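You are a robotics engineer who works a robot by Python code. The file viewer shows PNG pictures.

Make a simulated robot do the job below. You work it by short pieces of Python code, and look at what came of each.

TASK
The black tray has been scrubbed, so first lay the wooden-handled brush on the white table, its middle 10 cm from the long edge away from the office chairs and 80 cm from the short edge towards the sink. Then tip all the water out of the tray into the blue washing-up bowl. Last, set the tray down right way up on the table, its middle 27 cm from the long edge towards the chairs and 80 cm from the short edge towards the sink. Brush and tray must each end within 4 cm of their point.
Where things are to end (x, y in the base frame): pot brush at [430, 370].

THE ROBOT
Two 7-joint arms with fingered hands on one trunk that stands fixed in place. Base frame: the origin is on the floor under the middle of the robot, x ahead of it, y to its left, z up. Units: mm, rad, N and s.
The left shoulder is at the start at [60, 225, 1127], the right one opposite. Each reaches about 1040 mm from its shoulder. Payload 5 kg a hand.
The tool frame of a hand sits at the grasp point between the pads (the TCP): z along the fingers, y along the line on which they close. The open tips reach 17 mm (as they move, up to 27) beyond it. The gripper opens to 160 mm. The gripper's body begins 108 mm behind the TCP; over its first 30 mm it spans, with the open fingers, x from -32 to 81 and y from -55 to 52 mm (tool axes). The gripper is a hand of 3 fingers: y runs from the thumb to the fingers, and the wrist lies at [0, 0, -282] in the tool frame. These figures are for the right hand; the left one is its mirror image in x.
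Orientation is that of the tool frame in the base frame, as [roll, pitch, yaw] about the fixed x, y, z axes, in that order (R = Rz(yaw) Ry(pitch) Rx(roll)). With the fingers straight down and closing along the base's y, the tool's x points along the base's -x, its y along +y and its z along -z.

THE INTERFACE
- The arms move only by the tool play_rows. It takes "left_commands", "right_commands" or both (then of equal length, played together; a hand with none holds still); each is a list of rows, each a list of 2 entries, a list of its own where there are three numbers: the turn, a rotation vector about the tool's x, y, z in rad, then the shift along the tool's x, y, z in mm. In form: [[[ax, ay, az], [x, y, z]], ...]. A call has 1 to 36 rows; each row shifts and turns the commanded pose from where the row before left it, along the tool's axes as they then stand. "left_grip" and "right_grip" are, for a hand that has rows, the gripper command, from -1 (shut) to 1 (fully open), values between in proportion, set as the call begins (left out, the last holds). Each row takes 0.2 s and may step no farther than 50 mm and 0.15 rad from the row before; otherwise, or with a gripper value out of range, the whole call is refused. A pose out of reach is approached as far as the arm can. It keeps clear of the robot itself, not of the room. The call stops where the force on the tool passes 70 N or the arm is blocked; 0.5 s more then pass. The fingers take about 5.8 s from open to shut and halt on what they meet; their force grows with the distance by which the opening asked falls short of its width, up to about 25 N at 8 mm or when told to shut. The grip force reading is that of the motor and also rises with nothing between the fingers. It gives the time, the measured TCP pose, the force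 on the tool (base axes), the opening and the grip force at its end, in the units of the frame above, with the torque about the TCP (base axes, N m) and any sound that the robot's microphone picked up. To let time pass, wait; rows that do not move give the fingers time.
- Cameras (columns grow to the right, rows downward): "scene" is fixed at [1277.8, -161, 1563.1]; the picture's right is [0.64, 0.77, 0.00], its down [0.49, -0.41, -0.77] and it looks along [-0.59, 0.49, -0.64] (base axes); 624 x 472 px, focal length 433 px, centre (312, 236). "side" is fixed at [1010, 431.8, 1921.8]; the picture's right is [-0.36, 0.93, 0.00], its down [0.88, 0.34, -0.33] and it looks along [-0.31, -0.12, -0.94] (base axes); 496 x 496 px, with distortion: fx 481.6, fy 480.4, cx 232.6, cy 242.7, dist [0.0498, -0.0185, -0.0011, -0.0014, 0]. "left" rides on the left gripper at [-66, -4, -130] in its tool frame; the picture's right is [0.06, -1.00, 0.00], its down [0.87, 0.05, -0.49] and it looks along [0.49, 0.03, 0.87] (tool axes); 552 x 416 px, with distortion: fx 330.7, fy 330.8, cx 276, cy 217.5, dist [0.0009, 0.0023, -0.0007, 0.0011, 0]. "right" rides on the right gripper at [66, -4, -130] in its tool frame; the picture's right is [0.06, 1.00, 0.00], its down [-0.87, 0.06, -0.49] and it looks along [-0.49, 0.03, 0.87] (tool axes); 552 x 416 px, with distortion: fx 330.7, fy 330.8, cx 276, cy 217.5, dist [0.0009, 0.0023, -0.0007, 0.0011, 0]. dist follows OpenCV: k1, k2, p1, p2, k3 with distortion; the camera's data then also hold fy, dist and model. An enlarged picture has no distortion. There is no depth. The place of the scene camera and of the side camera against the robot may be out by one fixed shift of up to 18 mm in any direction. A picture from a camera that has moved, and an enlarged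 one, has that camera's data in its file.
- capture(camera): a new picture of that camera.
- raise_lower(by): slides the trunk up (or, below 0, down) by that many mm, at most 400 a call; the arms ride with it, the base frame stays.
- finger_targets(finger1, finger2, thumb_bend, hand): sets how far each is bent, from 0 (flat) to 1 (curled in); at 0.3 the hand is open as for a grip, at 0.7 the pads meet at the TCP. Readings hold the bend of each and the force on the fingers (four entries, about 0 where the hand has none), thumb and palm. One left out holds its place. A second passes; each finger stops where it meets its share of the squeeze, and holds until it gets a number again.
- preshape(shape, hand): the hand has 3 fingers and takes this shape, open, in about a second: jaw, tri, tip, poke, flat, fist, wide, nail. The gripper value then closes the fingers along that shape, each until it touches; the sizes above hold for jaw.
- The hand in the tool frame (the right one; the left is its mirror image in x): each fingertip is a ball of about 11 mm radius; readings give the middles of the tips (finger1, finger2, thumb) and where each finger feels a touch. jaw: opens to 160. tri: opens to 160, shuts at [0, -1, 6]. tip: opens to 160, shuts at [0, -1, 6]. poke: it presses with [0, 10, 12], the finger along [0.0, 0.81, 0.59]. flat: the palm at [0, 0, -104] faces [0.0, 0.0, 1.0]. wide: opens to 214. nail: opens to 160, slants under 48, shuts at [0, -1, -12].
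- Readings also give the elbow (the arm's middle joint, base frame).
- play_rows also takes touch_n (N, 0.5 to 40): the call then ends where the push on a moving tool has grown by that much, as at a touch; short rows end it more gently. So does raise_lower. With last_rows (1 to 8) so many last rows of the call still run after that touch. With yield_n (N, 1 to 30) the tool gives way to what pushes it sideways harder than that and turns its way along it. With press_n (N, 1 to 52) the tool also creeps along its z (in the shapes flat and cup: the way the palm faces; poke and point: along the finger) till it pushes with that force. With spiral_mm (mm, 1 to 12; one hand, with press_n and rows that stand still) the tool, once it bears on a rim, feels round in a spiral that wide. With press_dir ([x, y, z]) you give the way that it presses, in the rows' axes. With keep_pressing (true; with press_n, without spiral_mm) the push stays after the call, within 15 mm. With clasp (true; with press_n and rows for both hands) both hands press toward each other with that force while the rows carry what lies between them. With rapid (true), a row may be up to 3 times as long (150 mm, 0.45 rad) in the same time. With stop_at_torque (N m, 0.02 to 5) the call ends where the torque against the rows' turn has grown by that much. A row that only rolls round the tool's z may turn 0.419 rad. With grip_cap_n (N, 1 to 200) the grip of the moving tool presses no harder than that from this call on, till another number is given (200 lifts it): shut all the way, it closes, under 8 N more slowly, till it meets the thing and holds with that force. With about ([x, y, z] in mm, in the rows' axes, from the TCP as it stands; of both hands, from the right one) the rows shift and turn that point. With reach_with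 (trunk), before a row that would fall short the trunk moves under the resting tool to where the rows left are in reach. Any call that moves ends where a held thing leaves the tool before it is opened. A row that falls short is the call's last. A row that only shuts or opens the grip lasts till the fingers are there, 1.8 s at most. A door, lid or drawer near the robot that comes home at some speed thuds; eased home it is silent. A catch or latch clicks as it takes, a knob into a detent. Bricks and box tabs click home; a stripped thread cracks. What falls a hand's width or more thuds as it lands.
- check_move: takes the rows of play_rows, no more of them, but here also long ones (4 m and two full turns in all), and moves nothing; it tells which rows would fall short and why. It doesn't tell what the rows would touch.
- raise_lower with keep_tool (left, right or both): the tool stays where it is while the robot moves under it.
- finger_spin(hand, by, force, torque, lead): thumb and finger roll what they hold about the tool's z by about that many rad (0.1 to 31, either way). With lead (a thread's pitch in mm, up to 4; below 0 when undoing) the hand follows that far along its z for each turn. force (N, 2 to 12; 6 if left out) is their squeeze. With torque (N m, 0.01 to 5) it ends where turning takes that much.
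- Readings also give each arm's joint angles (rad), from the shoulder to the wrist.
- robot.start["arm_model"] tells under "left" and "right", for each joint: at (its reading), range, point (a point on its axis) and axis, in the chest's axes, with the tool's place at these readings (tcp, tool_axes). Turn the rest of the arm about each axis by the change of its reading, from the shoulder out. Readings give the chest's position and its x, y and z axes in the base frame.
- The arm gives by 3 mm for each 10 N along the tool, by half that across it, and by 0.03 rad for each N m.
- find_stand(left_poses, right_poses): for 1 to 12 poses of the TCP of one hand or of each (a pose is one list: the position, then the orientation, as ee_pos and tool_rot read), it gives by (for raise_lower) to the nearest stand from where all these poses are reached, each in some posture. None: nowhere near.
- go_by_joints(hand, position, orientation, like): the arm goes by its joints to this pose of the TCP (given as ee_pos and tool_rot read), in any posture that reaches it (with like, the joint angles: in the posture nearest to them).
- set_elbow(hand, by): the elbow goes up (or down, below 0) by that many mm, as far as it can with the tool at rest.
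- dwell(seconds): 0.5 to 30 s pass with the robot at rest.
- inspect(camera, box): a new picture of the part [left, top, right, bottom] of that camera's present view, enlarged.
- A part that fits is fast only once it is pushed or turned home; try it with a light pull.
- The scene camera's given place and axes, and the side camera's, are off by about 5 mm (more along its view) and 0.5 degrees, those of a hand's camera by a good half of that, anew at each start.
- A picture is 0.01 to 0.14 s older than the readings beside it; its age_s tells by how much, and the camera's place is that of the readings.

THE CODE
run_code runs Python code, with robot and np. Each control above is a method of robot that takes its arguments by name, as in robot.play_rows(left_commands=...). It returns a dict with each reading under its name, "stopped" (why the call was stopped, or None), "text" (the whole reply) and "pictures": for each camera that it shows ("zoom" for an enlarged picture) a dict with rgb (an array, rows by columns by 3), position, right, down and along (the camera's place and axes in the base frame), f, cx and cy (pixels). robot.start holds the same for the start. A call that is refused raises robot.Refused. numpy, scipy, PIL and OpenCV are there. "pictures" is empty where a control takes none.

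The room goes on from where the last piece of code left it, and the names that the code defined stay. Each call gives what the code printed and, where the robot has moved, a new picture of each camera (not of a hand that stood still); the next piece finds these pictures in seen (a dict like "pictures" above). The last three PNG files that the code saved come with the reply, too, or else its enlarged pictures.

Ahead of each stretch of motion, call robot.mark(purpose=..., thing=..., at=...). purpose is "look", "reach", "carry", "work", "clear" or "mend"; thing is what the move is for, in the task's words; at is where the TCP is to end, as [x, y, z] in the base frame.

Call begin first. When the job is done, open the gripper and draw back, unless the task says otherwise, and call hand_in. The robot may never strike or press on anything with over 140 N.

Request:
begin()

```text
The code runs in /workdir/runs/start0.
time_s: 0.0
left_ee_pos: [341.9, 504.0, 1218.1]
left_tool_rot: [3.141, 0.0, -3.14]
left_force: [1.2, 0.0, 0.0]
left_wrist_torque: [0.01, 0.02, 0.02]
left_finger_gap: 159.9
left_grip_force: 0.1
left_shape: jaw
left_bend: [0.3, 0.3, 0.3]
left_finger forces: [0.0, 0.0, 0.0, 0.0, 0.0, 0.0]
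left_fingertips: [[-15.0, 91.8, 5.1], [15.0, 91.2, 6.1], [-0.6, -92.2, 5.4]]
left_joint angles: [0.572, -0.197, 0.103, 1.751, -0.819, 1.717, 0.595]
left_elbow: [27.6, 339.4, 1513.5]
right_ee_pos: [586.8, 13.5, 1163.5]
right_tool_rot: [3.14, 0.0, 3.14]
right_force: [0.2, 0.2, -0.1]
right_wrist_torque: [0.01, -0.03, 0.01]
right_finger_gap: 159.8
right_grip_force: 0.1
right_shape: jaw
right_bend: [0.3, 0.3, 0.3]
right_finger forces: [0.1, 0.0, 0.0, 0.1, 0.0, 0.0]
right_fingertips: [[15.0, 90.2, 6.9], [-15.7, 88.9, 6.9], [-0.7, -91.9, 5.4]]
right_joint angles: [-0.504, 0.66, 0.103, 1.236, -0.895, 1.758, -1.443]
right_elbow: [300.3, -196.8, 1448.0]
trunk travel left (down, up): [-515.0, 75.0]
chest position: [0.6, 1.0, 1126.3]
chest axes: [[1.0, 0.0004, -0.0001], [-0.0004, 1.0, -0.0001], [0.0001, 0.0001, 1.0]]
at 0 s; pictures: scene, right, left, side
```

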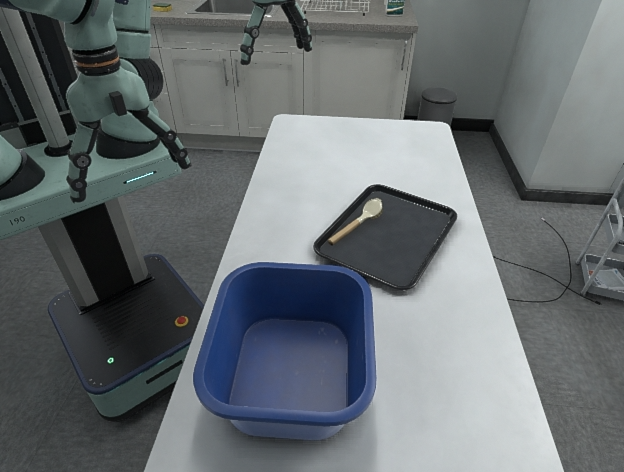

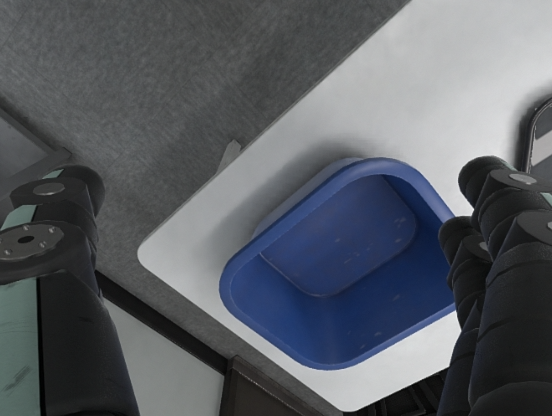

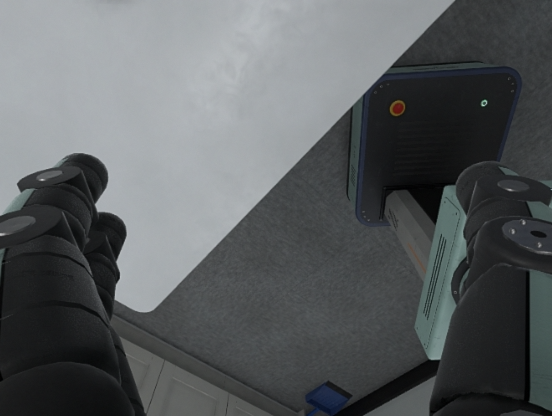

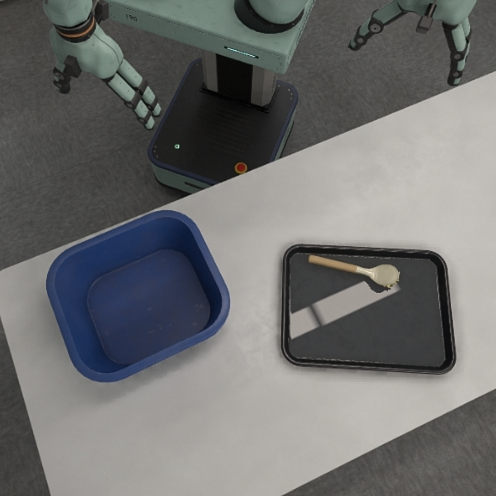

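```python
import json
for k,v in robot.start.items():
    if k not in('pictures','text'): print(k,v)
for c,p in robot.start['pictures'].items():
    print(c,{k:(v if k!='rgb' else v.shape) for k,v in p.items()})
z1=robot.inspect(camera='side',box=[270,220,470,400])
z2=robot.inspect(camera='scene',box=[300,170,470,300])
for z in(z1,z2):
    print({k:(v if k!='rgb' else v.shape) for k,v in z['pictures']['zoom'].items()})
```

```text
stopped None
time_s 0.0
left_ee_pos [341.9, 504.0, 1218.1]
left_tool_rot [3.141, 0.0, -3.14]
left_force [1.2, 0.0, 0.0]
left_wrist_torque [0.01, 0.02, 0.02]
left_finger_gap 159.9
left_grip_force 0.1
left_shape jaw
left_bend [0.3, 0.3, 0.3]
left_finger forces [0.0, 0.0, 0.0, 0.0, 0.0, 0.0]
left_fingertips [[-15.0, 91.8, 5.1], [15.0, 91.2, 6.1], [-0.6, -92.2, 5.4]]
left_joint angles [0.572, -0.197, 0.103, 1.751, -0.819, 1.717, 0.595]
left_elbow [27.6, 339.4, 1513.5]
right_ee_pos [586.8, 13.5, 1163.5]
right_tool_rot [3.14, 0.0, 3.14]
right_force [0.2, 0.2, -0.1]
right_wrist_torque [0.01, -0.03, 0.01]
right_finger_gap 159.8
right_grip_force 0.1
right_shape jaw
right_bend [0.3, 0.3, 0.3]
right_finger forces [0.1, 0.0, 0.0, 0.1, 0.0, 0.0]
right_fingertips [[15.0, 90.2, 6.9], [-15.7, 88.9, 6.9], [-0.7, -91.9, 5.4]]
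right_joint angles [-0.504, 0.66, 0.103, 1.236, -0.895, 1.758, -1.443]
right_elbow [300.3, -196.8, 1448.0]
trunk travel left (down, up) [-515.0, 75.0]
chest position [0.6, 1.0, 1126.3]
chest axes [[1.0, 0.0004, -0.0001], [-0.0004, 1.0, -0.0001], [0.0001, 0.0001, 1.0]]
arm_model {'left': {'at': [0.57229, -0.19705, 0.10332, 1.75039, -0.81908, 1.7181, 0.59463], 'range': [[-2.25147, 2.25147], [-1.46608, 2.05949], [-2.56563, 2.56563], [0.03491, 2.56563], [-2.86234, 2.86234], [-2.86234, 2.86234], [-3.00197, 3.00197]], 'point': [[59.9, 166.1, -160.3], [59.9, 224.7, 0.1], [40.1, 253.2, 115.5], [27.9, 338.4, 386.0], [128.5, 399.6, 407.0], [342.6, 503.3, 373.4], [342.6, 503.3, 303.4]], 'axis': [[-0.0001, 0.3428, 0.9394], [-0.5416, 0.7897, -0.2882], [0.1646, -0.2366, -0.9576], [-0.4537, 0.8439, -0.2865], [-0.8912, -0.4316, 0.14], [-0.7175, 0.4848, 0.5002], [0.0, -0.0001, 1.0]], 'slides': [False, False, False, False, False, False, False], 'tcp': [342.6, 503.4, 91.6], 'tool_axes': [[-1.0, -0.0004, 0.0], [-0.0004, 1.0, 0.0001], [0.0, 0.0001, -1.0]]}, 'right': {'at': [-0.50353, 0.65921, 0.10332, 1.23587, -0.8957, 1.75667, -1.44321], 'range': [[-2.25147, 2.25147], [-1.46608, 2.05949], [-2.56563, 2.56563], [0.03491, 2.56563], [-2.86234, 2.86234], [-2.86234, 2.86234], [-3.00197, 3.00197]], 'point': [[59.9, -166.4, -160.4], [59.9, -225.0, 0.1], [124.6, -224.2, 101.7], [300.3, -197.0, 323.0], [400.0, -135.4, 346.8], [587.3, 12.6, 320.1], [587.3, 12.7, 250.1]], 'axis': [[0.0001, 0.343, -0.9393], [-0.4826, 0.8227, 0.3004], [0.5365, 0.0065, 0.8439], [-0.5514, 0.7597, 0.3447], [0.7797, 0.6163, -0.1109], [-0.109, 0.8597, -0.4991], [-0.0001, 0.0013, -1.0]], 'slides': [False, False, False, False, False, False, False], 'tcp': [587.3, 13.0, 38.4], 'tool_axes': [[-1.0, 0.0014, 0.0001], [0.0014, 1.0,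 0.0013], [-0.0001, 0.0013, -1.0]]}}
scene {'position': array([1277.8, -161. , 1563.1]), 'right': array([0.6401, 0.7683, 0.    ]), 'down': array([ 0.4947, -0.4122, -0.7651]), 'along': array([-0.5878,  0.4898, -0.6439]), 'f': 432.6, 'cx': 312.0, 'cy': 236.0, 'age_s': 0.095, 'rgb': (472, 624, 3)}
right {'position': array([ 521.2,    9.8, 1295.1]), 'right': array([-0.0606,  0.9981,  0.0024]), 'down': array([0.8691, 0.0515, 0.492 ]), 'along': array([ 0.491 ,  0.0318, -0.8706]), 'f': 330.7, 'cx': 276.0, 'cy': 217.5, 'fy': 330.8, 'dist': array([ 0.0009,  0.0023, -0.0007,  0.0011,  0.    ]), 'model': 'radial', 'age_s': 0.036, 'rgb': (416, 552, 3)}
left {'position': array([ 409.7,  500.5, 1348.4]), 'right': array([-0.0624, -0.998 , -0.0019]), 'down': array([-0.8693,  0.0534,  0.4913]), 'along': array([-0.4903,  0.0323, -0.871 ]), 'f': 330.7, 'cx': 276.0, 'cy': 217.5, 'fy': 330.8, 'dist': array([ 0.0009,  0.0023, -0.0007,  0.0011,  0.    ]), 'model': 'radial', 'age_s': 0.035, 'rgb': (416, 552, 3)}
side {'position': array([1010. ,  431.8, 1921.8]), 'right': array([-0.3578,  0.9338,  0.    ]), 'down': array([ 0.8808,  0.3375, -0.3322]), 'along': array([-0.3102, -0.1189, -0.9432]), 'f': 481.6, 'cx': 232.6, 'cy': 242.7, 'fy': 480.4, 'dist': array([ 0.0498, -0.0185, -0.0011, -0.0014,  0.    ]), 'model': 'radial', 'age_s': 0.106, 'rgb': (496, 496, 3)}
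{'position': array([1010. ,  431.8, 1921.8]), 'right': array([-0.3578,  0.9338,  0.    ]), 'down': array([ 0.8808,  0.3375, -0.3322]), 'along': array([-0.3102, -0.1189, -0.9432]), 'f': 1206.7, 'cx': -93.6, 'cy': 79.7, 'age_s': 0.106, 'rgb': (496, 496, 3)}
{'position': array([1277.8, -161. , 1563.1]), 'right': array([0.6401, 0.7683, 0.    ]), 'down': array([ 0.4947, -0.4122, -0.7651]), 'along': array([-0.5878,  0.4898, -0.6439]), 'f': 1570.6, 'cx': 47.0, 'cy': 239.6, 'age_s': 0.095, 'rgb': (472, 624, 3)}
at 0 s; pictures: 002_zoom.png, 003_zoom.png
```

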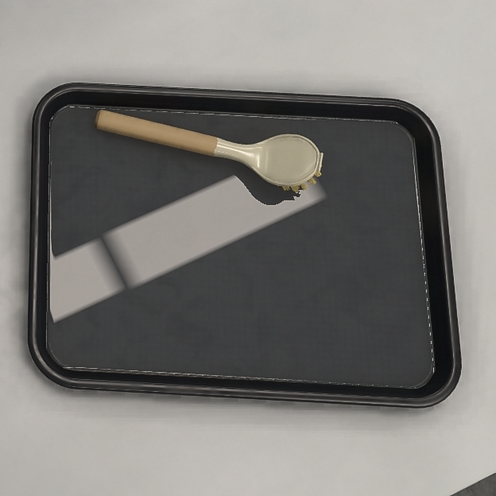

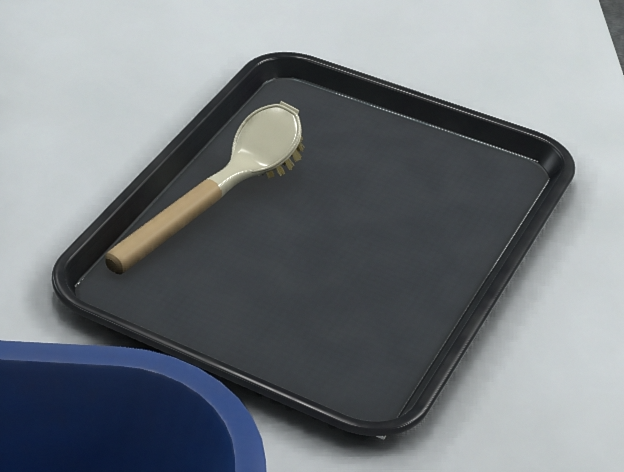

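```python
import cv2
from PIL import Image
from scipy.spatial.transform import Rotation as Rot
def ray(p,uv):
    u,v=uv
    if 'dist' in p:
        K=np.array([[p['f'],0,p['cx']],[0,p.get('fy',p['f']),p['cy']],[0,0,1]])
        x,y=cv2.undistortPoints(np.array([[[u,v]]],float),K,np.array(p['dist']))[0,0]
    else:
        x=(u-p['cx'])/p['f'];y=(v-p['cy'])/p.get('fy',p['f'])
    d=p['right']*x+p['down']*y+p['along']
    return np.array(p['position'],float),d/np.linalg.norm(d)
def onz(p,uv,z):
    o,d=ray(p,uv); return o+d*(z-o[2])/d[2]
def proj(p,X):
    X=np.array(X,float)-p['position']
    c=np.array([X@p['right'],X@p['down'],X@p['along']])
    if 'dist' in p:
        K=np.array([[p['f'],0,p['cx']],[0,p.get('fy',p['f']),p['cy']],[0,0,1]])
        return cv2.projectPoints(c[None],np.zeros(3),np.zeros(3),K,np.array(p['dist']))[0][0,0]
    return np.array([p['cx']+p['f']*c[0]/c[2],p['cy']+p.get('fy',p['f'])*c[1]/c[2]])
def tri(*obs):
    A=np.zeros((3,3));b=np.zeros(3);rs=[]
    for p,uv in obs:
        o,d=ray(p,uv);M=np.eye(3)-np.outer(d,d);A+=M;b+=M@o;rs.append((o,M))
    X=np.linalg.solve(A,b)
    return X.round(1),[round(float(np.linalg.norm(M@(X-o))),1) for o,M in rs]
S0=robot.start['pictures']
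Z1=z1['pictures']['zoom'];Z2=z2['pictures']['zoom']
print('handle end',tri((Z1,(98,119)),(Z2,(115,262))))
print('ferrule',tri((Z1,(217,147)),(Z2,(215,188))))
print('head tab',tri((Z1,(320,163)),(Z2,(289,106))))
print('head center',tri((Z1,(290,159)),(Z2,(268,134))))
def save(p,name,s=2):
    im=Image.fromarray(p['rgb']);im.resize((im.width*s,im.height*s),Image.LANCZOS).save(name)
save(S0['scene'],'a.png');save(S0['side'],'b.png');save(S0['right'],'c.png')
```

```text
handle end (array([593.7, 480.6, 751.3]), [1.4, 1.4])
ferrule (array([581.8, 601.1, 758. ]), [0.9, 0.9])
head tab (array([574.7, 692.8, 795.2]), [1.6, 1.6])
head center (array([575.1, 668.5, 777.8]), [1.1, 1.1])
at 0 s; pictures: a.png, b.png, c.png
```

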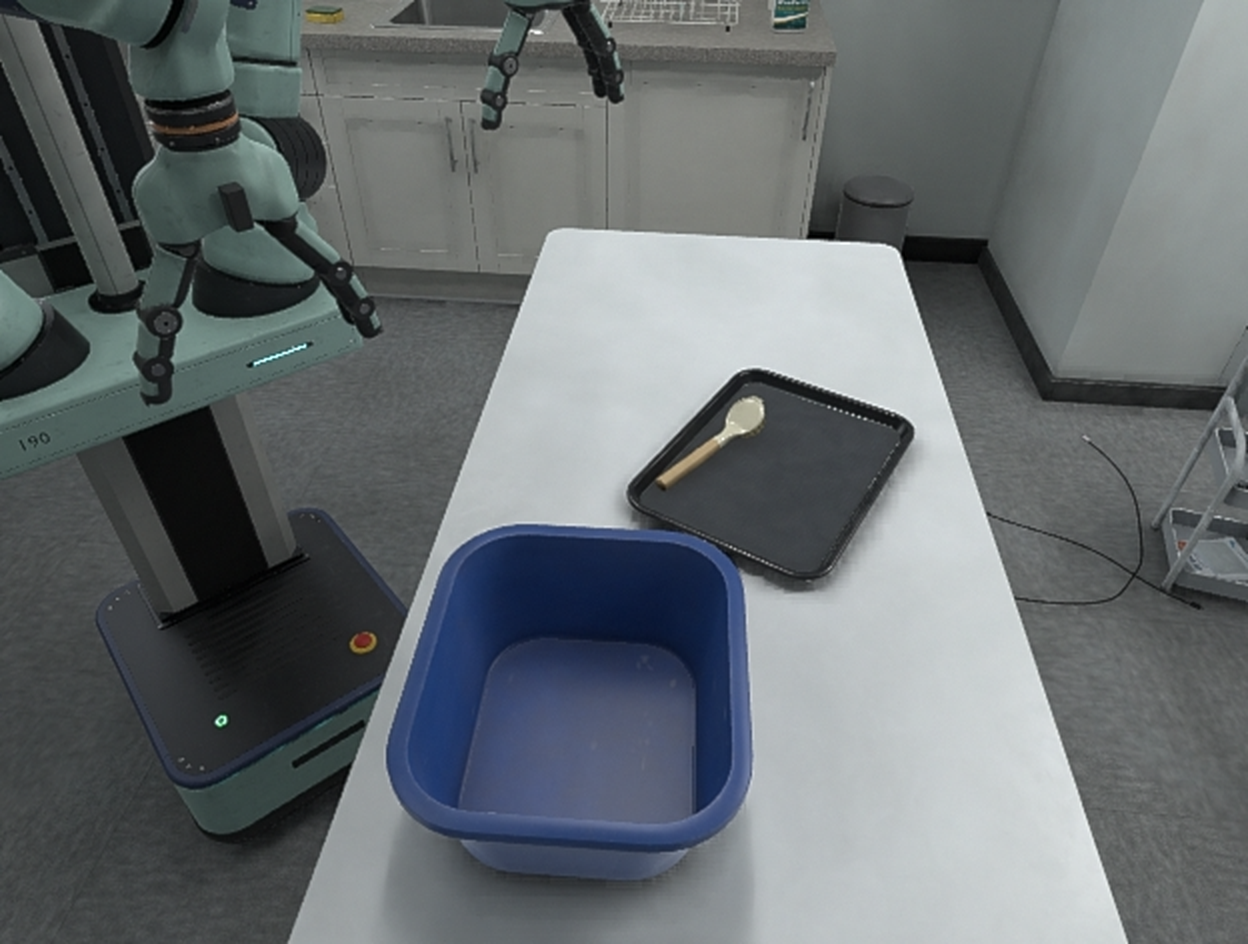

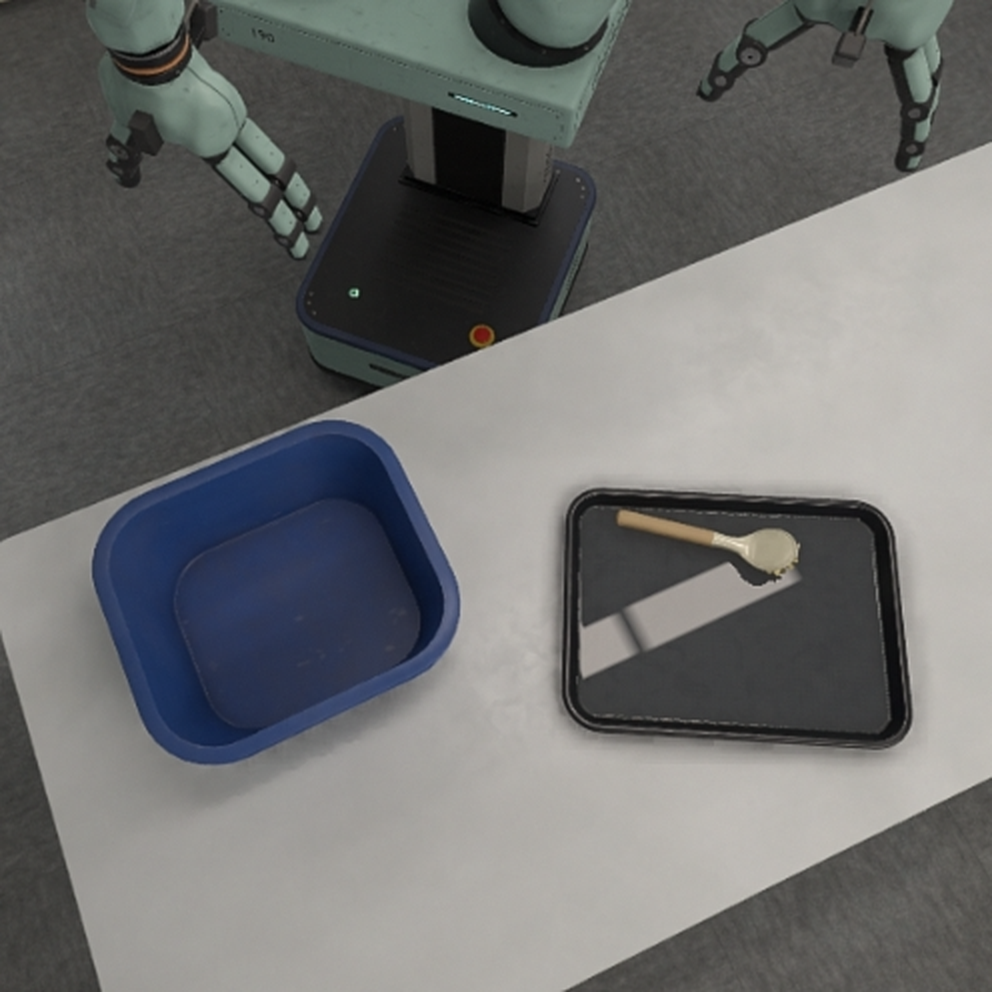

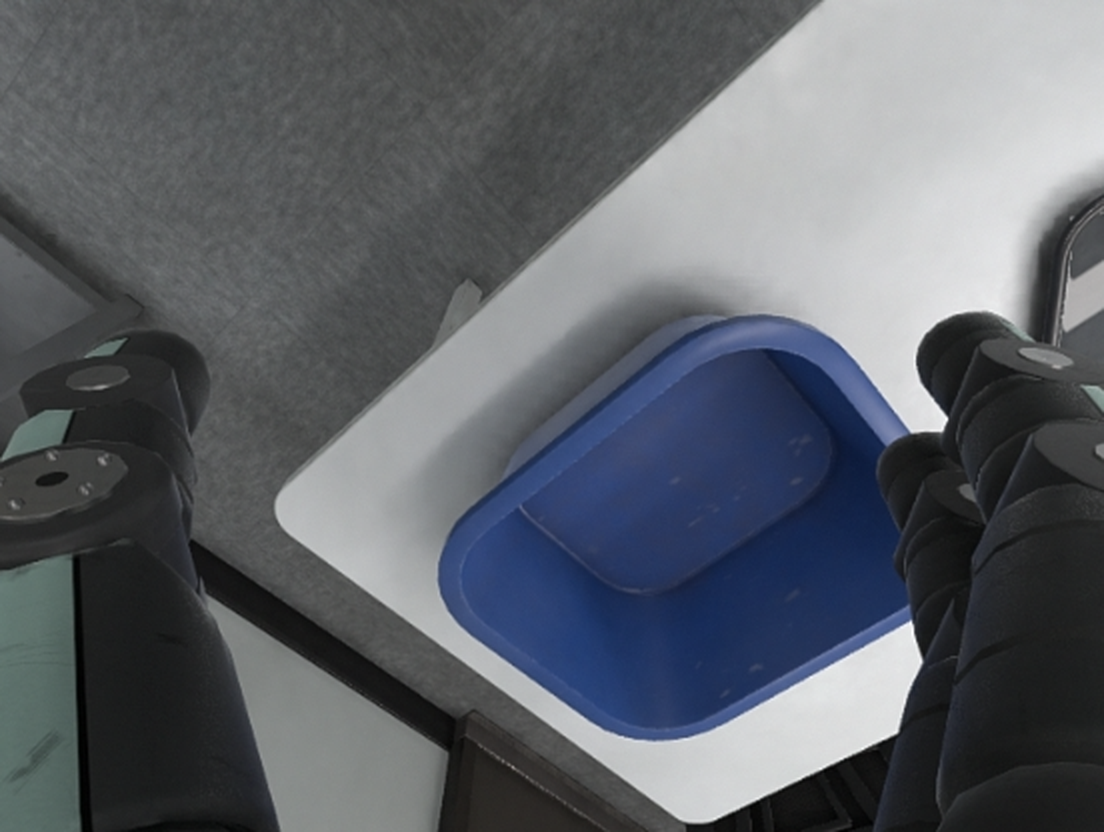

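```python
from scipy.ndimage import map_coordinates, gaussian_filter
def edge_pts(p,a,b,n=25,w=5):
    g=gaussian_filter(p['rgb'].astype(float).mean(2),0.7)
    a=np.array(a,float);b=np.array(b,float);t=(b-a)/np.linalg.norm(b-a);nn=np.array([-t[1],t[0]])
    out=[]
    s=np.arange(-w,w+.01,.1)
    for k in np.linspace(0,1,n):
        c=a+(b-a)*k;P=c+s[:,None]*nn
        v=map_coordinates(g,[P[:,1],P[:,0]],order=3,mode='nearest');d=np.abs(np.gradient(v))
        out.append(P[d.argmax()]+0.5)
    return np.array(out)
E={
 ('scene','near'):((271,123),(147,466)),('scene','far'):((453,134),(561,466)),('scene','sink'):((285,114.5),(440,121)),
 ('side','near'):((190,194),(490,73)),('side','near2'):((3,269),(60,247)),('side','far'):((290,492),(492,390)),('side','end'):((2,318),(50,490)),
 ('right','near'):((150,236),(405,5)),('right','end'):((148,270),(330,403)),('right','far'):((362,407),(440,371)),
 ('left','near'):((165,301),(452,2)),('left','sink'):((116,301),(134,310)),
}
EP={k:edge_pts(S0[k[0]],*v,w=3) for k,v in E.items()}
for z in(720,740,760):
  print(z)
  for k,pts in EP.items():
    P=np.array([onz(S0[k[0]],q,z)[:2] for q in pts]);c=P.mean(0);u,s,vt=np.linalg.svd(P-c);n=vt[1]
    if n@c<0:n=-n
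    print('  ',k,c.round(0),'n ang',np.degrees(np.arctan2(n[1],n[0])).round(1),'d',(n@c).round(1),'res',(s[1]/5).round(1))
for h in('left','right'):
    R=Rot.from_euler('xyz',robot.start[h+'_tool_rot']).as_matrix()
    for t in robot.start[h+'_fingertips']:
        X=np.array(robot.start[h+'_ee_pos'])+R@t
        print(h,X.round(1),proj(S0['scene'],X).round(1),proj(S0['side'],X).round(1))
za=robot.inspect(camera='scene',box=[50,20,330,220])['pictures']['zoom']
zb=robot.inspect(camera='side',box=[40,20,180,160])['pictures']['zoom']
zc=robot.inspect(camera='side',box=[340,0,480,140])['pictures']['zoom']
```

```text
720
   ('scene', 'near') [449. 191.] n ang 45.0 d 452.2 res 0.2
   ('scene', 'far') [966. 763.] n ang 44.8 d 1223.4 res 0.2
   ('scene', 'sink') [  23. 1180.] n ang 133.8 d 835.5 res 1.7
   ('side', 'near') [192. 456.] n ang 45.1 d 458.5 res 0.3
   ('side', 'near2') [ 840. -190.] n ang 45.0 d 459.7 res 0.2
   ('side', 'far') [933. 794.] n ang 45.0 d 1220.7 res 0.1
   ('side', 'end') [1161.  -30.] n ang -45.0 d 841.5 res 0.2
   ('right', 'near') [669.  10.] n ang 45.2 d 478.3 res 1.0
   ('right', 'end') [1207.  -28.] n ang -44.8 d 875.1 res 0.1
   ('right', 'far') [1384.  417.] n ang 45.6 d 1266.0 res 0.3
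   ('left', 'near') [176. 476.] n ang 44.6 d 460.0 res 0.1
   ('left', 'sink') [-181.  927.] n ang 135.0 d 783.1 res 0.3
740
   ('scene', 'near') [468. 182.] n ang 45.0 d 460.2 res 0.2
   ('scene', 'far') [973. 741.] n ang 44.8 d 1213.2 res 0.2
   ('scene', 'sink') [  52. 1148.] n ang 133.8 d 792.0 res 1.7
   ('side', 'near') [206. 455.] n ang 45.1 d 467.8 res 0.3
   ('side', 'near2') [ 843. -180.] n ang 45.0 d 469.0 res 0.2
   ('side', 'far') [934. 788.] n ang 45.0 d 1217.4 res 0.1
   ('side', 'end') [1158.  -22.] n ang -45.0 d 834.3 res 0.2
   ('right', 'near') [664.  10.] n ang 45.2 d 474.7 res 1.0
   ('right', 'end') [1183.  -26.] n ang -44.8 d 857.3 res 0.1
   ('right', 'far') [1354.  403.] n ang 45.6 d 1234.9 res 0.3
   ('left', 'near') [184. 477.] n ang 44.6 d 465.8 res 0.1
   ('left', 'sink') [-162.  913.] n ang 135.0 d 760.2 res 0.3
760
   ('scene', 'near') [488. 174.] n ang 45.0 d 468.2 res 0.2
   ('scene', 'far') [981. 720.] n ang 44.8 d 1202.9 res 0.2
   ('scene', 'sink') [  82. 1116.] n ang 133.8 d 748.4 res 1.6
   ('side', 'near') [220. 455.] n ang 45.1 d 477.1 res 0.3
   ('side', 'near2') [ 846. -169.] n ang 45.0 d 478.3 res 0.2
   ('side', 'far') [935. 782.] n ang 45.0 d 1214.0 res 0.1
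   ('side', 'end') [1156.  -15.] n ang -45.0 d 827.1 res 0.2
   ('right', 'near') [658.  10.] n ang 45.2 d 471.0 res 0.9
   ('right', 'end') [1159.  -25.] n ang -44.8 d 839.5 res 0.1
   ('right', 'far') [1324.  389.] n ang 45.6 d 1203.8 res 0.3
   ('left', 'near') [191. 478.] n ang 44.6 d 471.6 res 0.1
   ('left', 'sink') [-143.  899.] n ang 135.0 d 737.3 res 0.3
left [ 356.8  595.8 1213.1] [308.9  45.9] [454.1  79.8]
left [ 326.8  595.2 1212.1] [301.6  43.7] [457.4  66.8]
left [ 342.6  411.8 1212.6] [247.1  59.6] [354.4  44.1]
right [ 571.9  103.7 1156.7] [178.7 156.9] [151.7 112. ]
right [ 602.6  102.4 1156.7] [185.8 163.7] [144.2 125.1]
right [ 587.4  -78.4 1158. ] [ 80.5 195.8] [58.7 87.6]
at 0 s; pictures: 004_zoom.png, 005_zoom.png, 006_zoom.png
```

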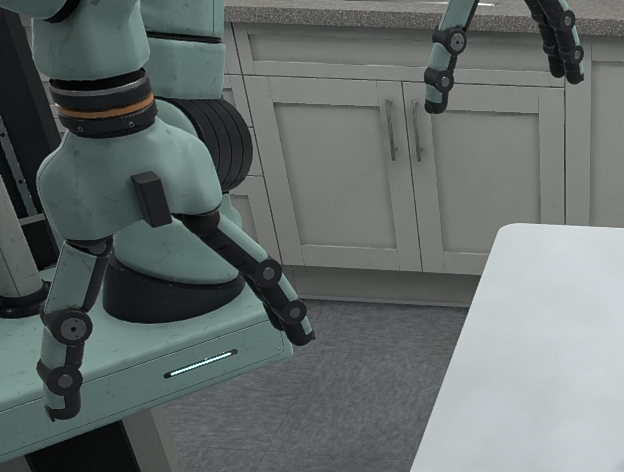

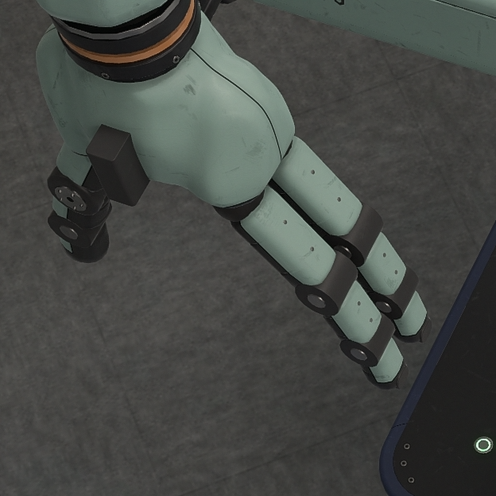

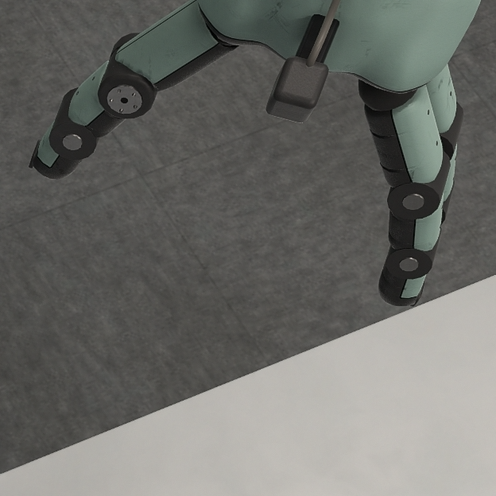

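```python
for nm,p in(('za',za),('zb',zb),('zc',zc)):
  for h in('left','right'):
    R=Rot.from_euler('xyz',robot.start[h+'_tool_rot']).as_matrix()
    print(nm,h,[proj(p,np.array(robot.start[h+'_ee_pos'])+R@t).round(0) for t in robot.start[h+'_fingertips']])
def insp(c,box): return robot.inspect(camera=c,box=box)['pictures']['zoom']
t1=insp('scene',[365,250,445,310]);t2=insp('scene',[305,215,385,275]);t3=insp('right',[472,85,552,185])
```

```text
za left [array([577.,  71.]), array([561.,  66.]), array([439., 101.])]
za right [array([287., 318.]), array([303., 333.]), array([ 68., 405.])]
zb left [array([1464.,  214.]), array([1475.,  168.]), array([1113.,   85.])]
zb right [array([394., 323.]), array([367., 370.]), array([ 67., 240.])]
zc left [array([403., 283.]), array([414., 237.]), array([ 52., 154.])]
zc right [array([-669.,  393.]), array([-696.,  440.]), array([-996.,  310.])]
at 0 s; pictures: 007_zoom.png, 008_zoom.png, 009_zoom.png
```

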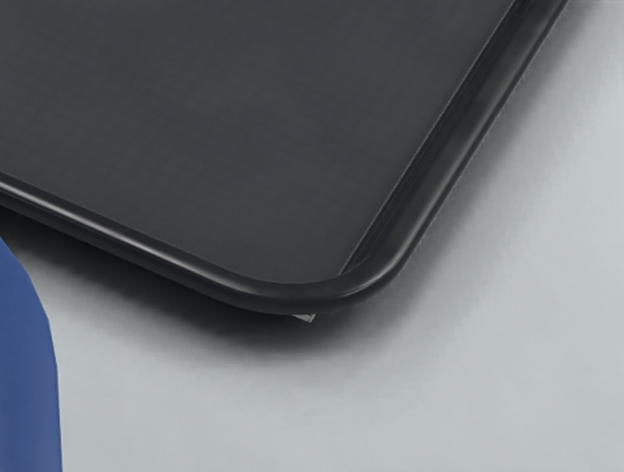

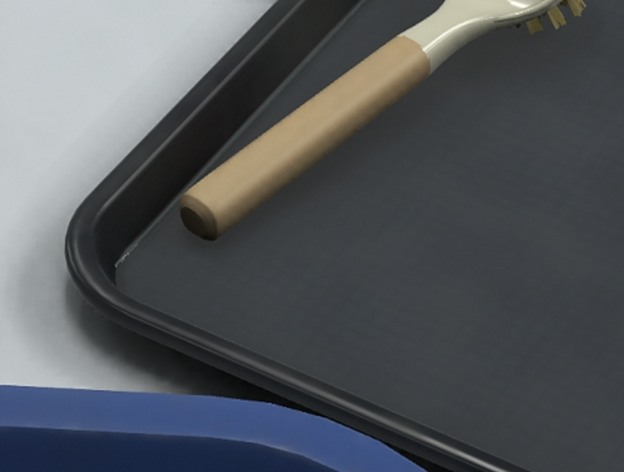

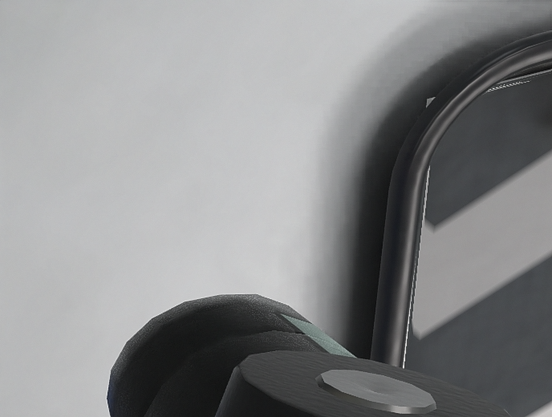

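```python
t4=insp('scene',[345,175,425,235]);t5=insp('scene',[395,185,475,245]);t6=insp('side',[275,235,365,325])
```

```text
at 0 s; pictures: 010_zoom.png, 011_zoom.png, 012_zoom.png
```

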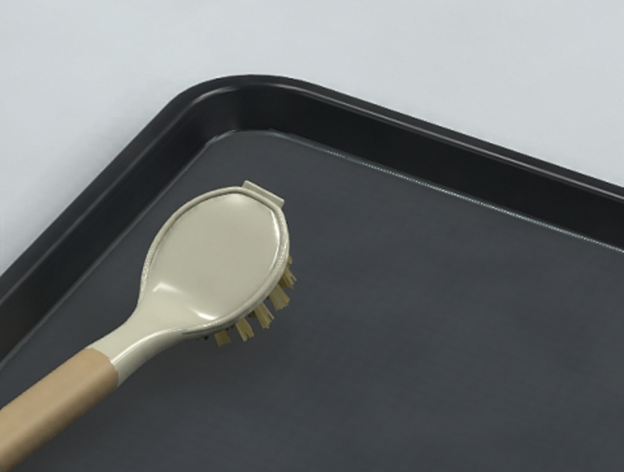

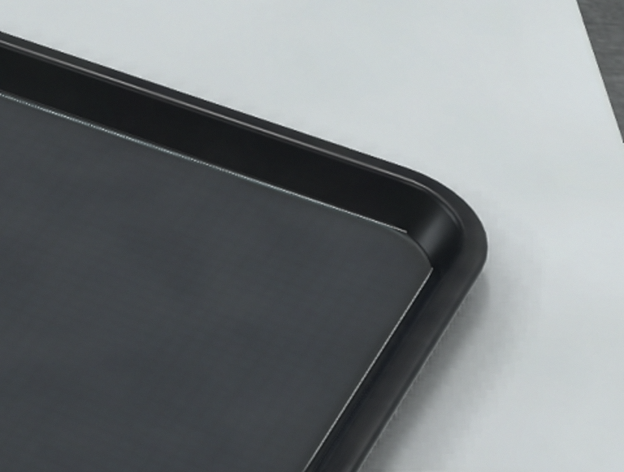

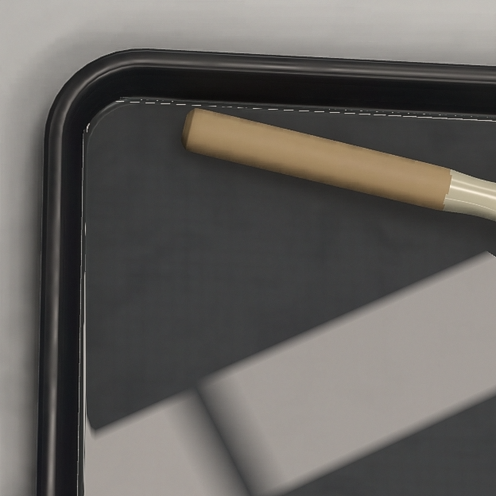

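```python
t7=insp('side',[365,235,455,325]);t8=insp('side',[375,295,465,385]);t9=insp('side',[275,295,365,385])
```

```text
at 0 s; pictures: 013_zoom.png, 014_zoom.png, 015_zoom.png
```

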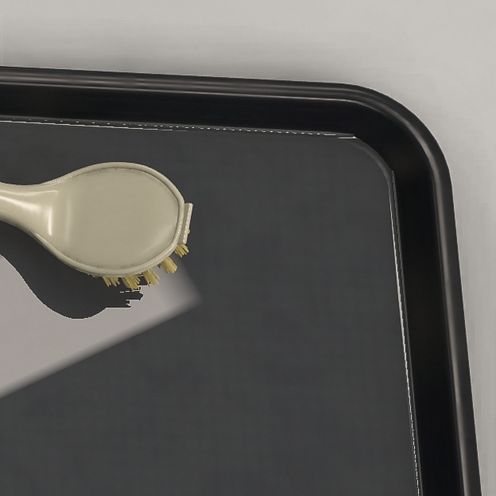

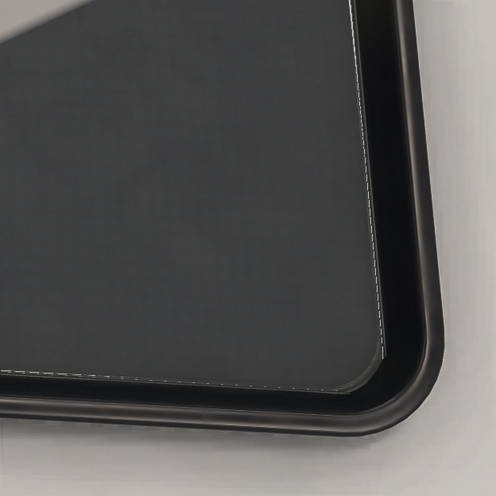

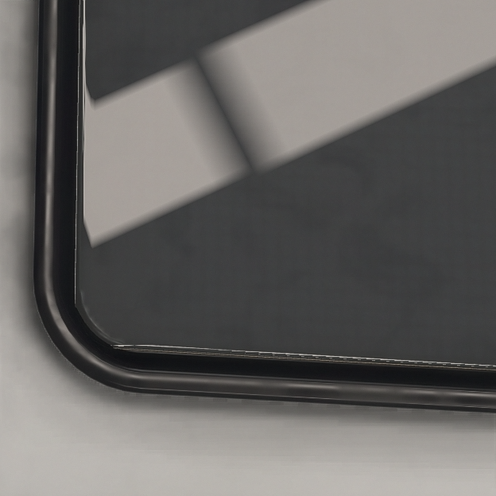

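```python
from scipy.optimize import least_squares
zbowl1=insp('side',[30,190,240,400]); zbowl2=insp('scene',[165,250,415,440])
def contour(p,mask):
    m=cv2.morphologyEx(mask.astype(np.uint8),cv2.MORPH_OPEN,np.ones((3,3)))
    cs,_=cv2.findContours(m,cv2.RETR_EXTERNAL,cv2.CHAIN_APPROX_NONE)
    c=max(cs,key=cv2.contourArea)[:,0].astype(float)+0.5
    return c
def blue(p):
    a=p['rgb'].astype(int);return (a[...,2]-a[...,0]>22)
def dark(p,t=85):
    a=p['rgb'].astype(float).mean(2);return (a<t)
cZ1=contour(Z1,dark(Z1,70)); cZ2=contour(Z2,dark(Z2,75)&~blue(Z2))
cb1=contour(zbowl1,blue(zbowl1));cb2=contour(zbowl2,blue(zbowl2));cb3=contour(S0['right'],blue(S0['right']))
def draw(p,ptsl,name,s=2):
    im=cv2.resize(np.ascontiguousarray(p['rgb']),None,fx=s,fy=s,interpolation=cv2.INTER_CUBIC)
    cols=[(255,0,0),(0,255,0),(255,255,0),(0,255,255),(255,0,255)]
    for i,pts in enumerate(ptsl):
        for q in pts:
            if abs(q[0])<1e4 and abs(q[1])<1e4: cv2.circle(im,(int(q[0]*s),int(q[1]*s)),1,cols[i%5],-1)
    Image.fromarray(im).save(name)
draw(Z1,[cZ1[::6]],'a.png');draw(Z2,[cZ2[::6]],'b.png');draw(zbowl2,[cb2[::6]],'c.png')
```

```text
at 0 s; pictures: a.png, b.png, c.png
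```

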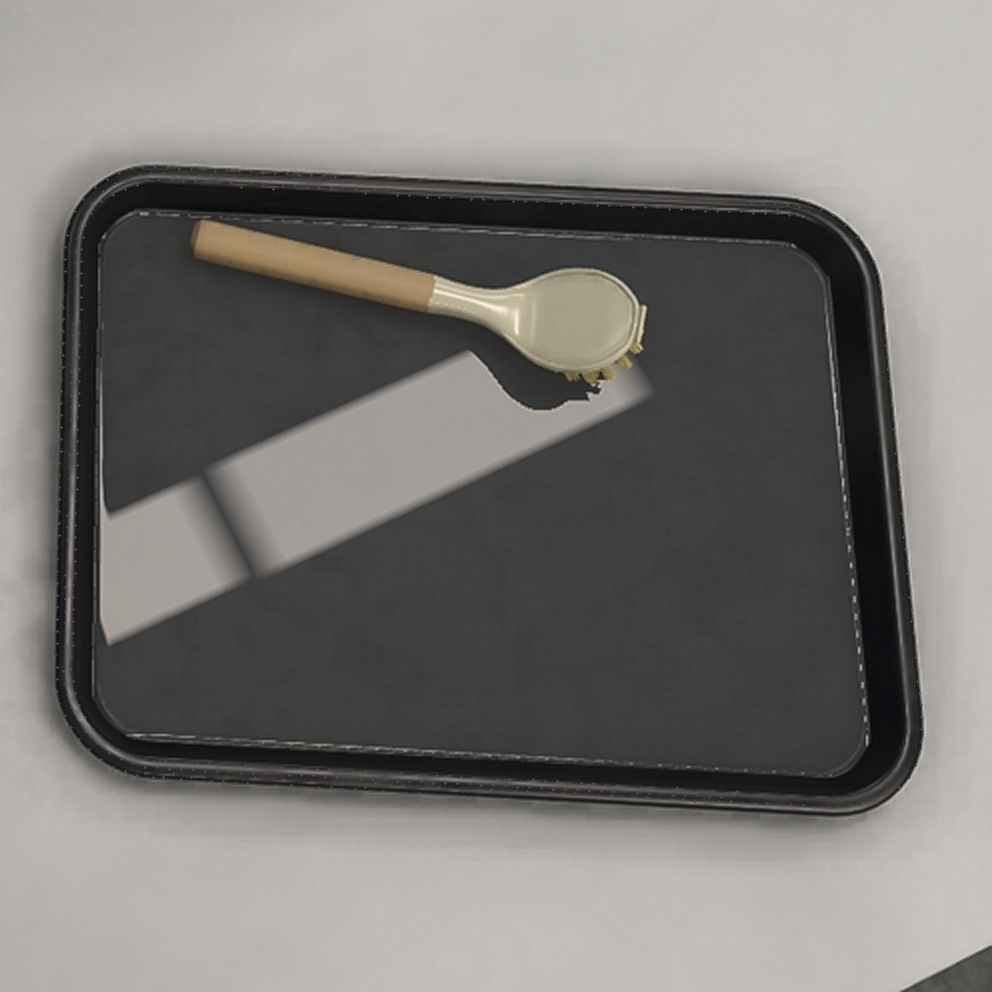

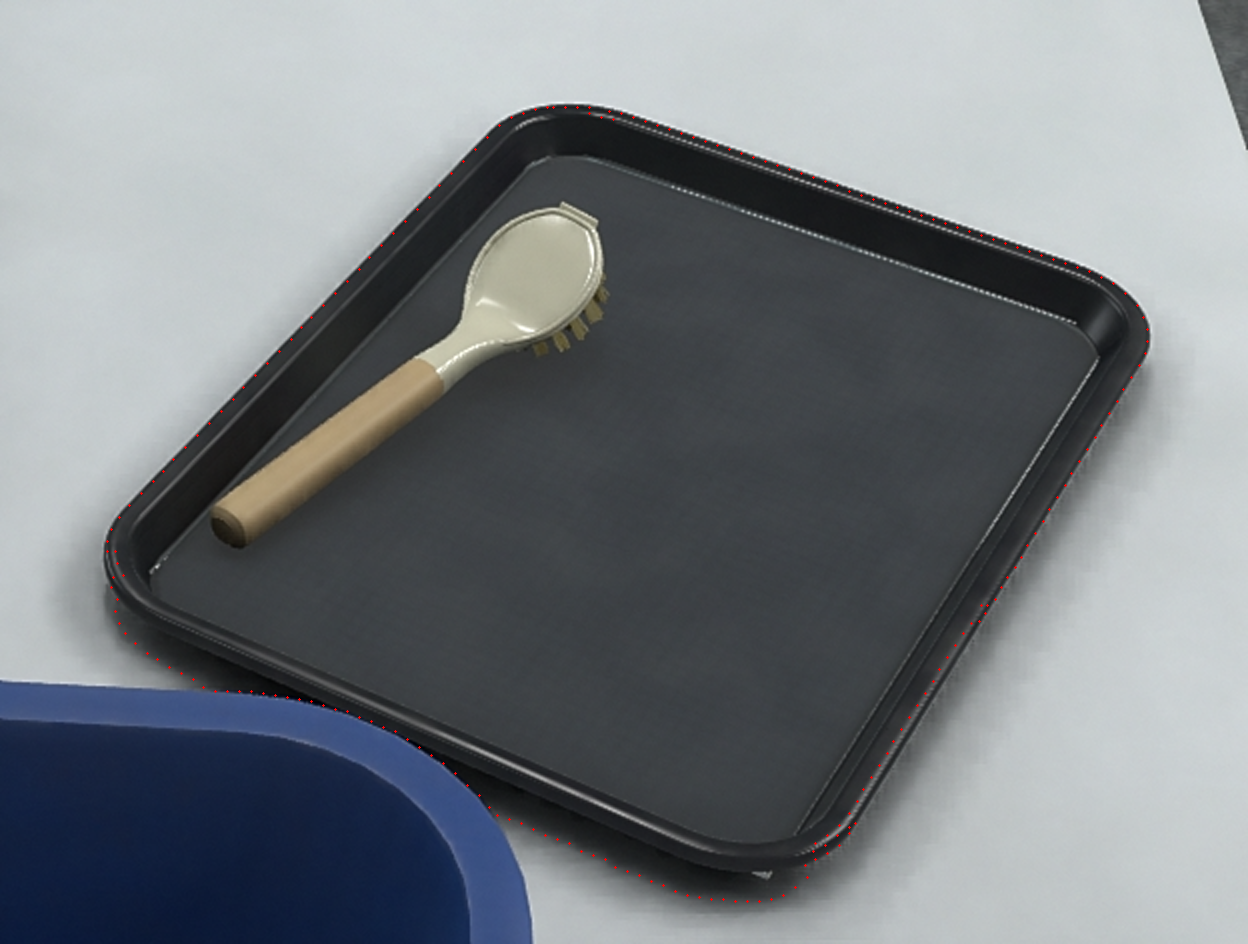

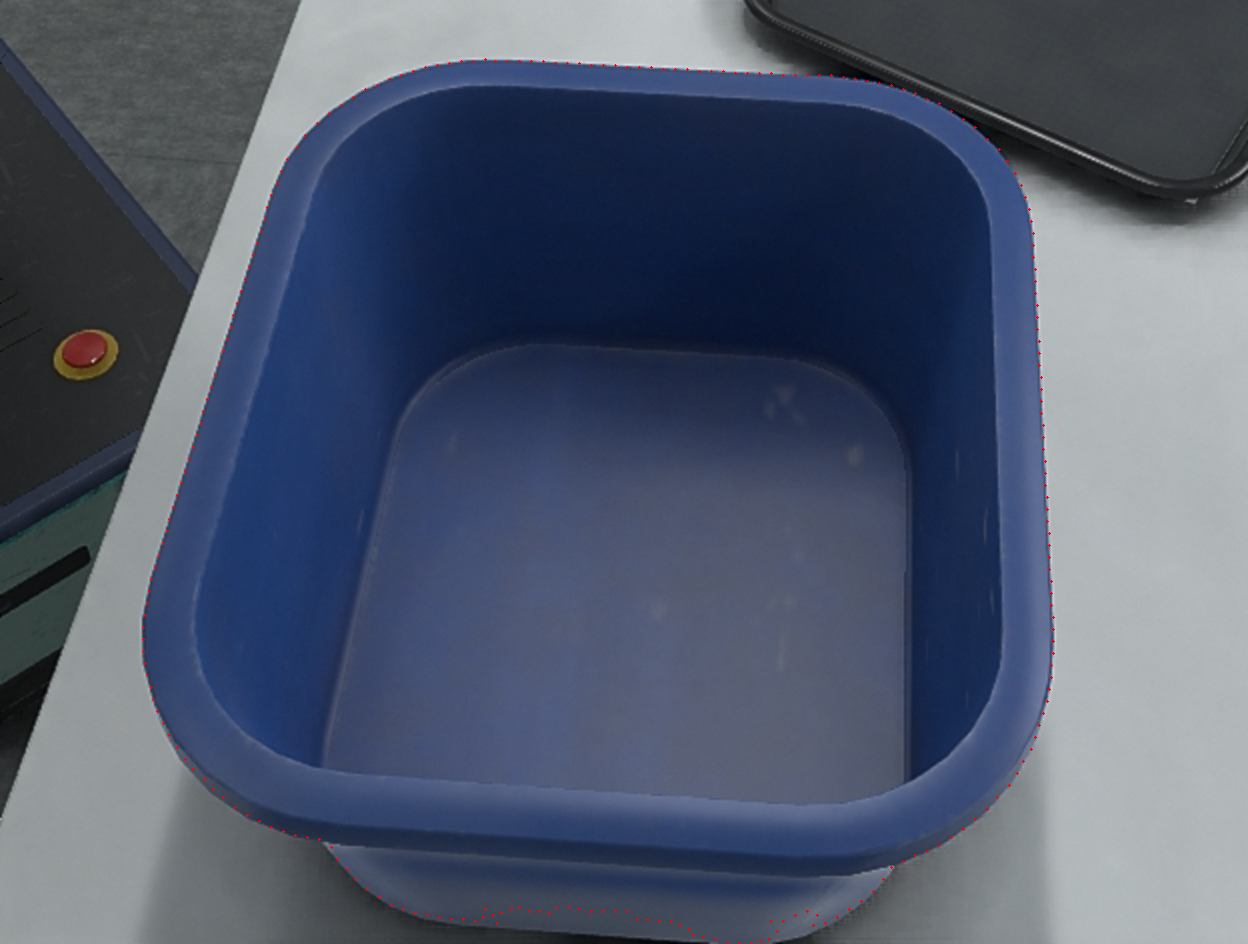

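```python
for p,c in[(Z1,'side'),(Z2,'scene'),(za,'scene'),(zb,'side'),(zc,'side'),(t1,'scene'),(t2,'scene'),(t3,'right'),(t4,'scene'),(t5,'scene'),(t6,'side'),(t7,'side'),(t8,'side'),(t9,'side'),(zbowl1,'side'),(zbowl2,'scene')]+[(S0[c],c) for c in S0]: p['cam']=c
CI={'scene':0,'side':1,'left':2,'right':3}
def corr(p,x):
    i=CI[p['cam']];v=x[3+6*i:9+6*i];B=np.array([p['right'],p['down'],p['along']]).T
    q=dict(p);B2=B@Rot.from_rotvec(v[3:]/1000).as_matrix()
    q['position']=p['position']+B@v[:3]+(x[:3] if i<2 else 0)
    q['right'],q['down'],q['along']=B2.T;return q
def sdrr(P,cx,cy,yaw,a,b,r):
    c,s=np.cos(yaw),np.sin(yaw);d=P[:2]-[cx,cy];u=np.abs([c*d[0]+s*d[1],-s*d[0]+c*d[1]])-[a-r,b-r]
    return np.linalg.norm(np.maximum(u,0))+min(max(u),0)-r
h=lambda L:[(a/2,b/2) for a,b in L]
outer=[(t6,[(140,48),(490,66),(45,140),(37,490),(72,75)]),(t7,[(5,66),(340,84),(452,185),(480,490),(415,113)]),(t8,[(416,5),(444,330),(5,418),(335,436),(415,405)]),(t9,[(39,5),(34,290),(140,392),(490,411),(65,360)]),
 (Z2,h([(490,135),(125,505),(620,113),(1090,265),(1140,365),(860,822),(160,632),(690,857),(555,103),(1151,325),(105,560),(780,872)])),(t3,[(371,355),(389,190),(550,31)])]
water=[(t6,[(120,100),(490,120),(86,140),(84,420)]),(t7,[(5,121),(350,137),(393,185),(418,490)]),(t8,[(353,5),(384,350),(5,372),(335,391)]),(t9,[(82,5),(77,290),(120,347),(490,367)]),(t5,[(5,95),(400,230),(430,270),(305,468)]),(t4,[(270,132),(620,251),(205,147),(5,360)]),(t2,[(355,8),(120,262)]),(t1,[(515,3),(343,272),(313,316)]),(t3,[(428,100),(520,83)])]
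def tips(r,hh):
    R=Rot.from_euler('xyz',r[hh+'_tool_rot']).as_matrix();return [np.array(r[hh+'_ee_pos'])+R@t for t in r[hh+'_fingertips']]
TL=tips(robot.start,'left');TR=tips(robot.start,'right')
known=[(za,TL[0],(574.5,74)),(za,TL[1],(558.5,69)),(za,TL[2],(436.5,104)),(za,TR[2],(66,404)),(za,TR[1],(299,332)),(zb,TR[2],(87,242)),(zb,TR[1],(383,369)),(zb,TR[0],(409,322)),(zc,TL[0],(400,286)),(zc,TL[2],(54,158))]
pairs=[[(t6,(450,170)),(t2,(404,35))],[(t6,(445,211)),(t2,(429,76))]][:0]+[[(t7,(191,204)),(t4,(247,181))],[(t7,(187,244)),(t4,(284,200))]]
def res(x):
    r=list(x[:3]/9)
    for i in range(4):
        v=x[3+6*i:9+6*i];k=1 if i<2 else .55
        r+=list(v[:3]/(np.array([3,3,5])*k))+list(v[3:]/(6*k))
    zt,yaw,dn,df,ds,de=x[27:33];n=np.array([np.cos(yaw),np.sin(yaw)]);s=np.array([-n[1],n[0]])
    for k,pts in EP.items():
        p=corr(S0[k[0]],x)
        for q in (pts[3:8].mean(0),pts[-8:-3].mean(0)):
            P=onz(p,q,zt)[:2]
            e={'nea':P@n-dn,'far':P@n-df,'sin':P@s-ds,'end':P@s-de}[k[1][:3]]
            r.append(e/(5 if k in(('scene','sink'),('right','near')) else 2))
    T=x[33:40];W=x[40:43]
    for p,L in outer:
        p=corr(p,x)
        for q in L:r.append(sdrr(onz(p,q,T[6]),*T[:6])/1.5)
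    for p,L in water:
        p=corr(p,x)
        for q in L:r.append(sdrr(onz(p,q,W[2]),*T[:3],W[0],W[1],0)/1.0)
    for p,X,q in known:
        o,d=ray(corr(p,x),q);r+=list(np.cross(X-o,d)/1.5)
    for pr in pairs:
        (o1,d1),(o2,d2)=[ray(corr(p,x),q) for p,q in pr];nn=np.cross(d1,d2);r.append((o1-o2)@nn/np.linalg.norm(nn))
    return np.array(r)
x0=np.r_[np.zeros(27),750,np.pi/4,468,1218,750,-850, 667,660,np.radians(112),205,150,35,775, 185,130,755]
sol=least_squares(res,x0,loss='soft_l1',f_scale=1.5,x_scale='jac');X=sol.x
np.set_printoptions(suppress=True,linewidth=160,precision=3)
print(X[:3],X[3:27].reshape(4,6),X[27:33],X[33:40],np.degrees(X[35]),X[40:],sep='\n');print(np.sqrt(np.mean(sol.fun**2)));print(sol.fun.round(1))
print(np.sqrt(np.diag(np.linalg.inv(sol.jac.T@sol.jac)))[27:])
save(zbowl1,'a.png')
```

```text
[ 6.343  0.934 10.005]
[[-0.692 -0.463  2.167 -4.256  3.031 -8.807]
 [-0.563  1.268 -5.074 -0.582 -3.525 -0.809]
 [-0.633  0.343 -0.969 -2.12  -1.831 -2.788]
 [-0.421 -0.951 -1.366  2.478 -1.105 -0.964]]
[ 747.202    0.788  470.623 1223.469  757.277 -849.061]
[672.668 646.907   1.885 206.439 153.404  45.838 764.156]
108.02082516664257
[185.171 133.111 749.366]
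0.5946506890666539
[ 0.7  0.1  1.1 -0.2 -0.2  0.4 -0.7  0.5 -1.5 -0.2  0.4 -1.  -0.1 -0.6 -0.1 -0.4  0.2 -0.4 -0.6 -0.6 -0.8 -0.3 -0.6 -0.5  0.8 -0.3 -0.3 -0.  -0.3 -0.5 -0.6
  0.5  0.5  0.   0.2  0.1  0.2  0.4  0.4 -0.2 -0.3 -0.   0.  -0.1  0.5  0.3 -0.1  0.6 -1.  -0.2 -0.2  0.5  0.2 -0.6 -0.3 -0.2  0.3 -0.2 -0.  -0.5  0.1  0.7
 -0.4  0.   0.  -1.8 -0.1 -0.2 -0.5 -0.5  0.  -1.2  0.9 -0.7  1.9 -0.   0.2  1.8  0.1  0.9  0.  -0.9  1.2 -0.2 -0.2  0.4 -0.2 -1.  -0.2 -1.1 -1.3 -0.7  0.4
 -0.6  0.3  0.3 -0.5 -0.   0.2  0.6 -0.5 -0.5  0.3  0.4  0.1  0.3 -0.9 -0.4  0.7  1.2  1.   0.5  1.1  0.7  0.1  0.6 -1.6 -0.3 -0.4 -0.1 -0.4 -0.6 -0.3 -0.5
 -0.7  0.2  0.3 -0.  -0.5  0.8  1.1 -0.6 -0.5 -0.2  0.4 -0.1  0.1  0.  -0.4  0.5  0.  -0.  -0.3 -0.  -0.3  0.1  0.2 -0.6  0.3]
[4.09  0.002 2.173 2.722 7.347 3.317 1.401 1.85  0.002 0.841 0.657 1.986 2.476 0.758 0.506 2.581]
at 0 s; pictures: a.png
```

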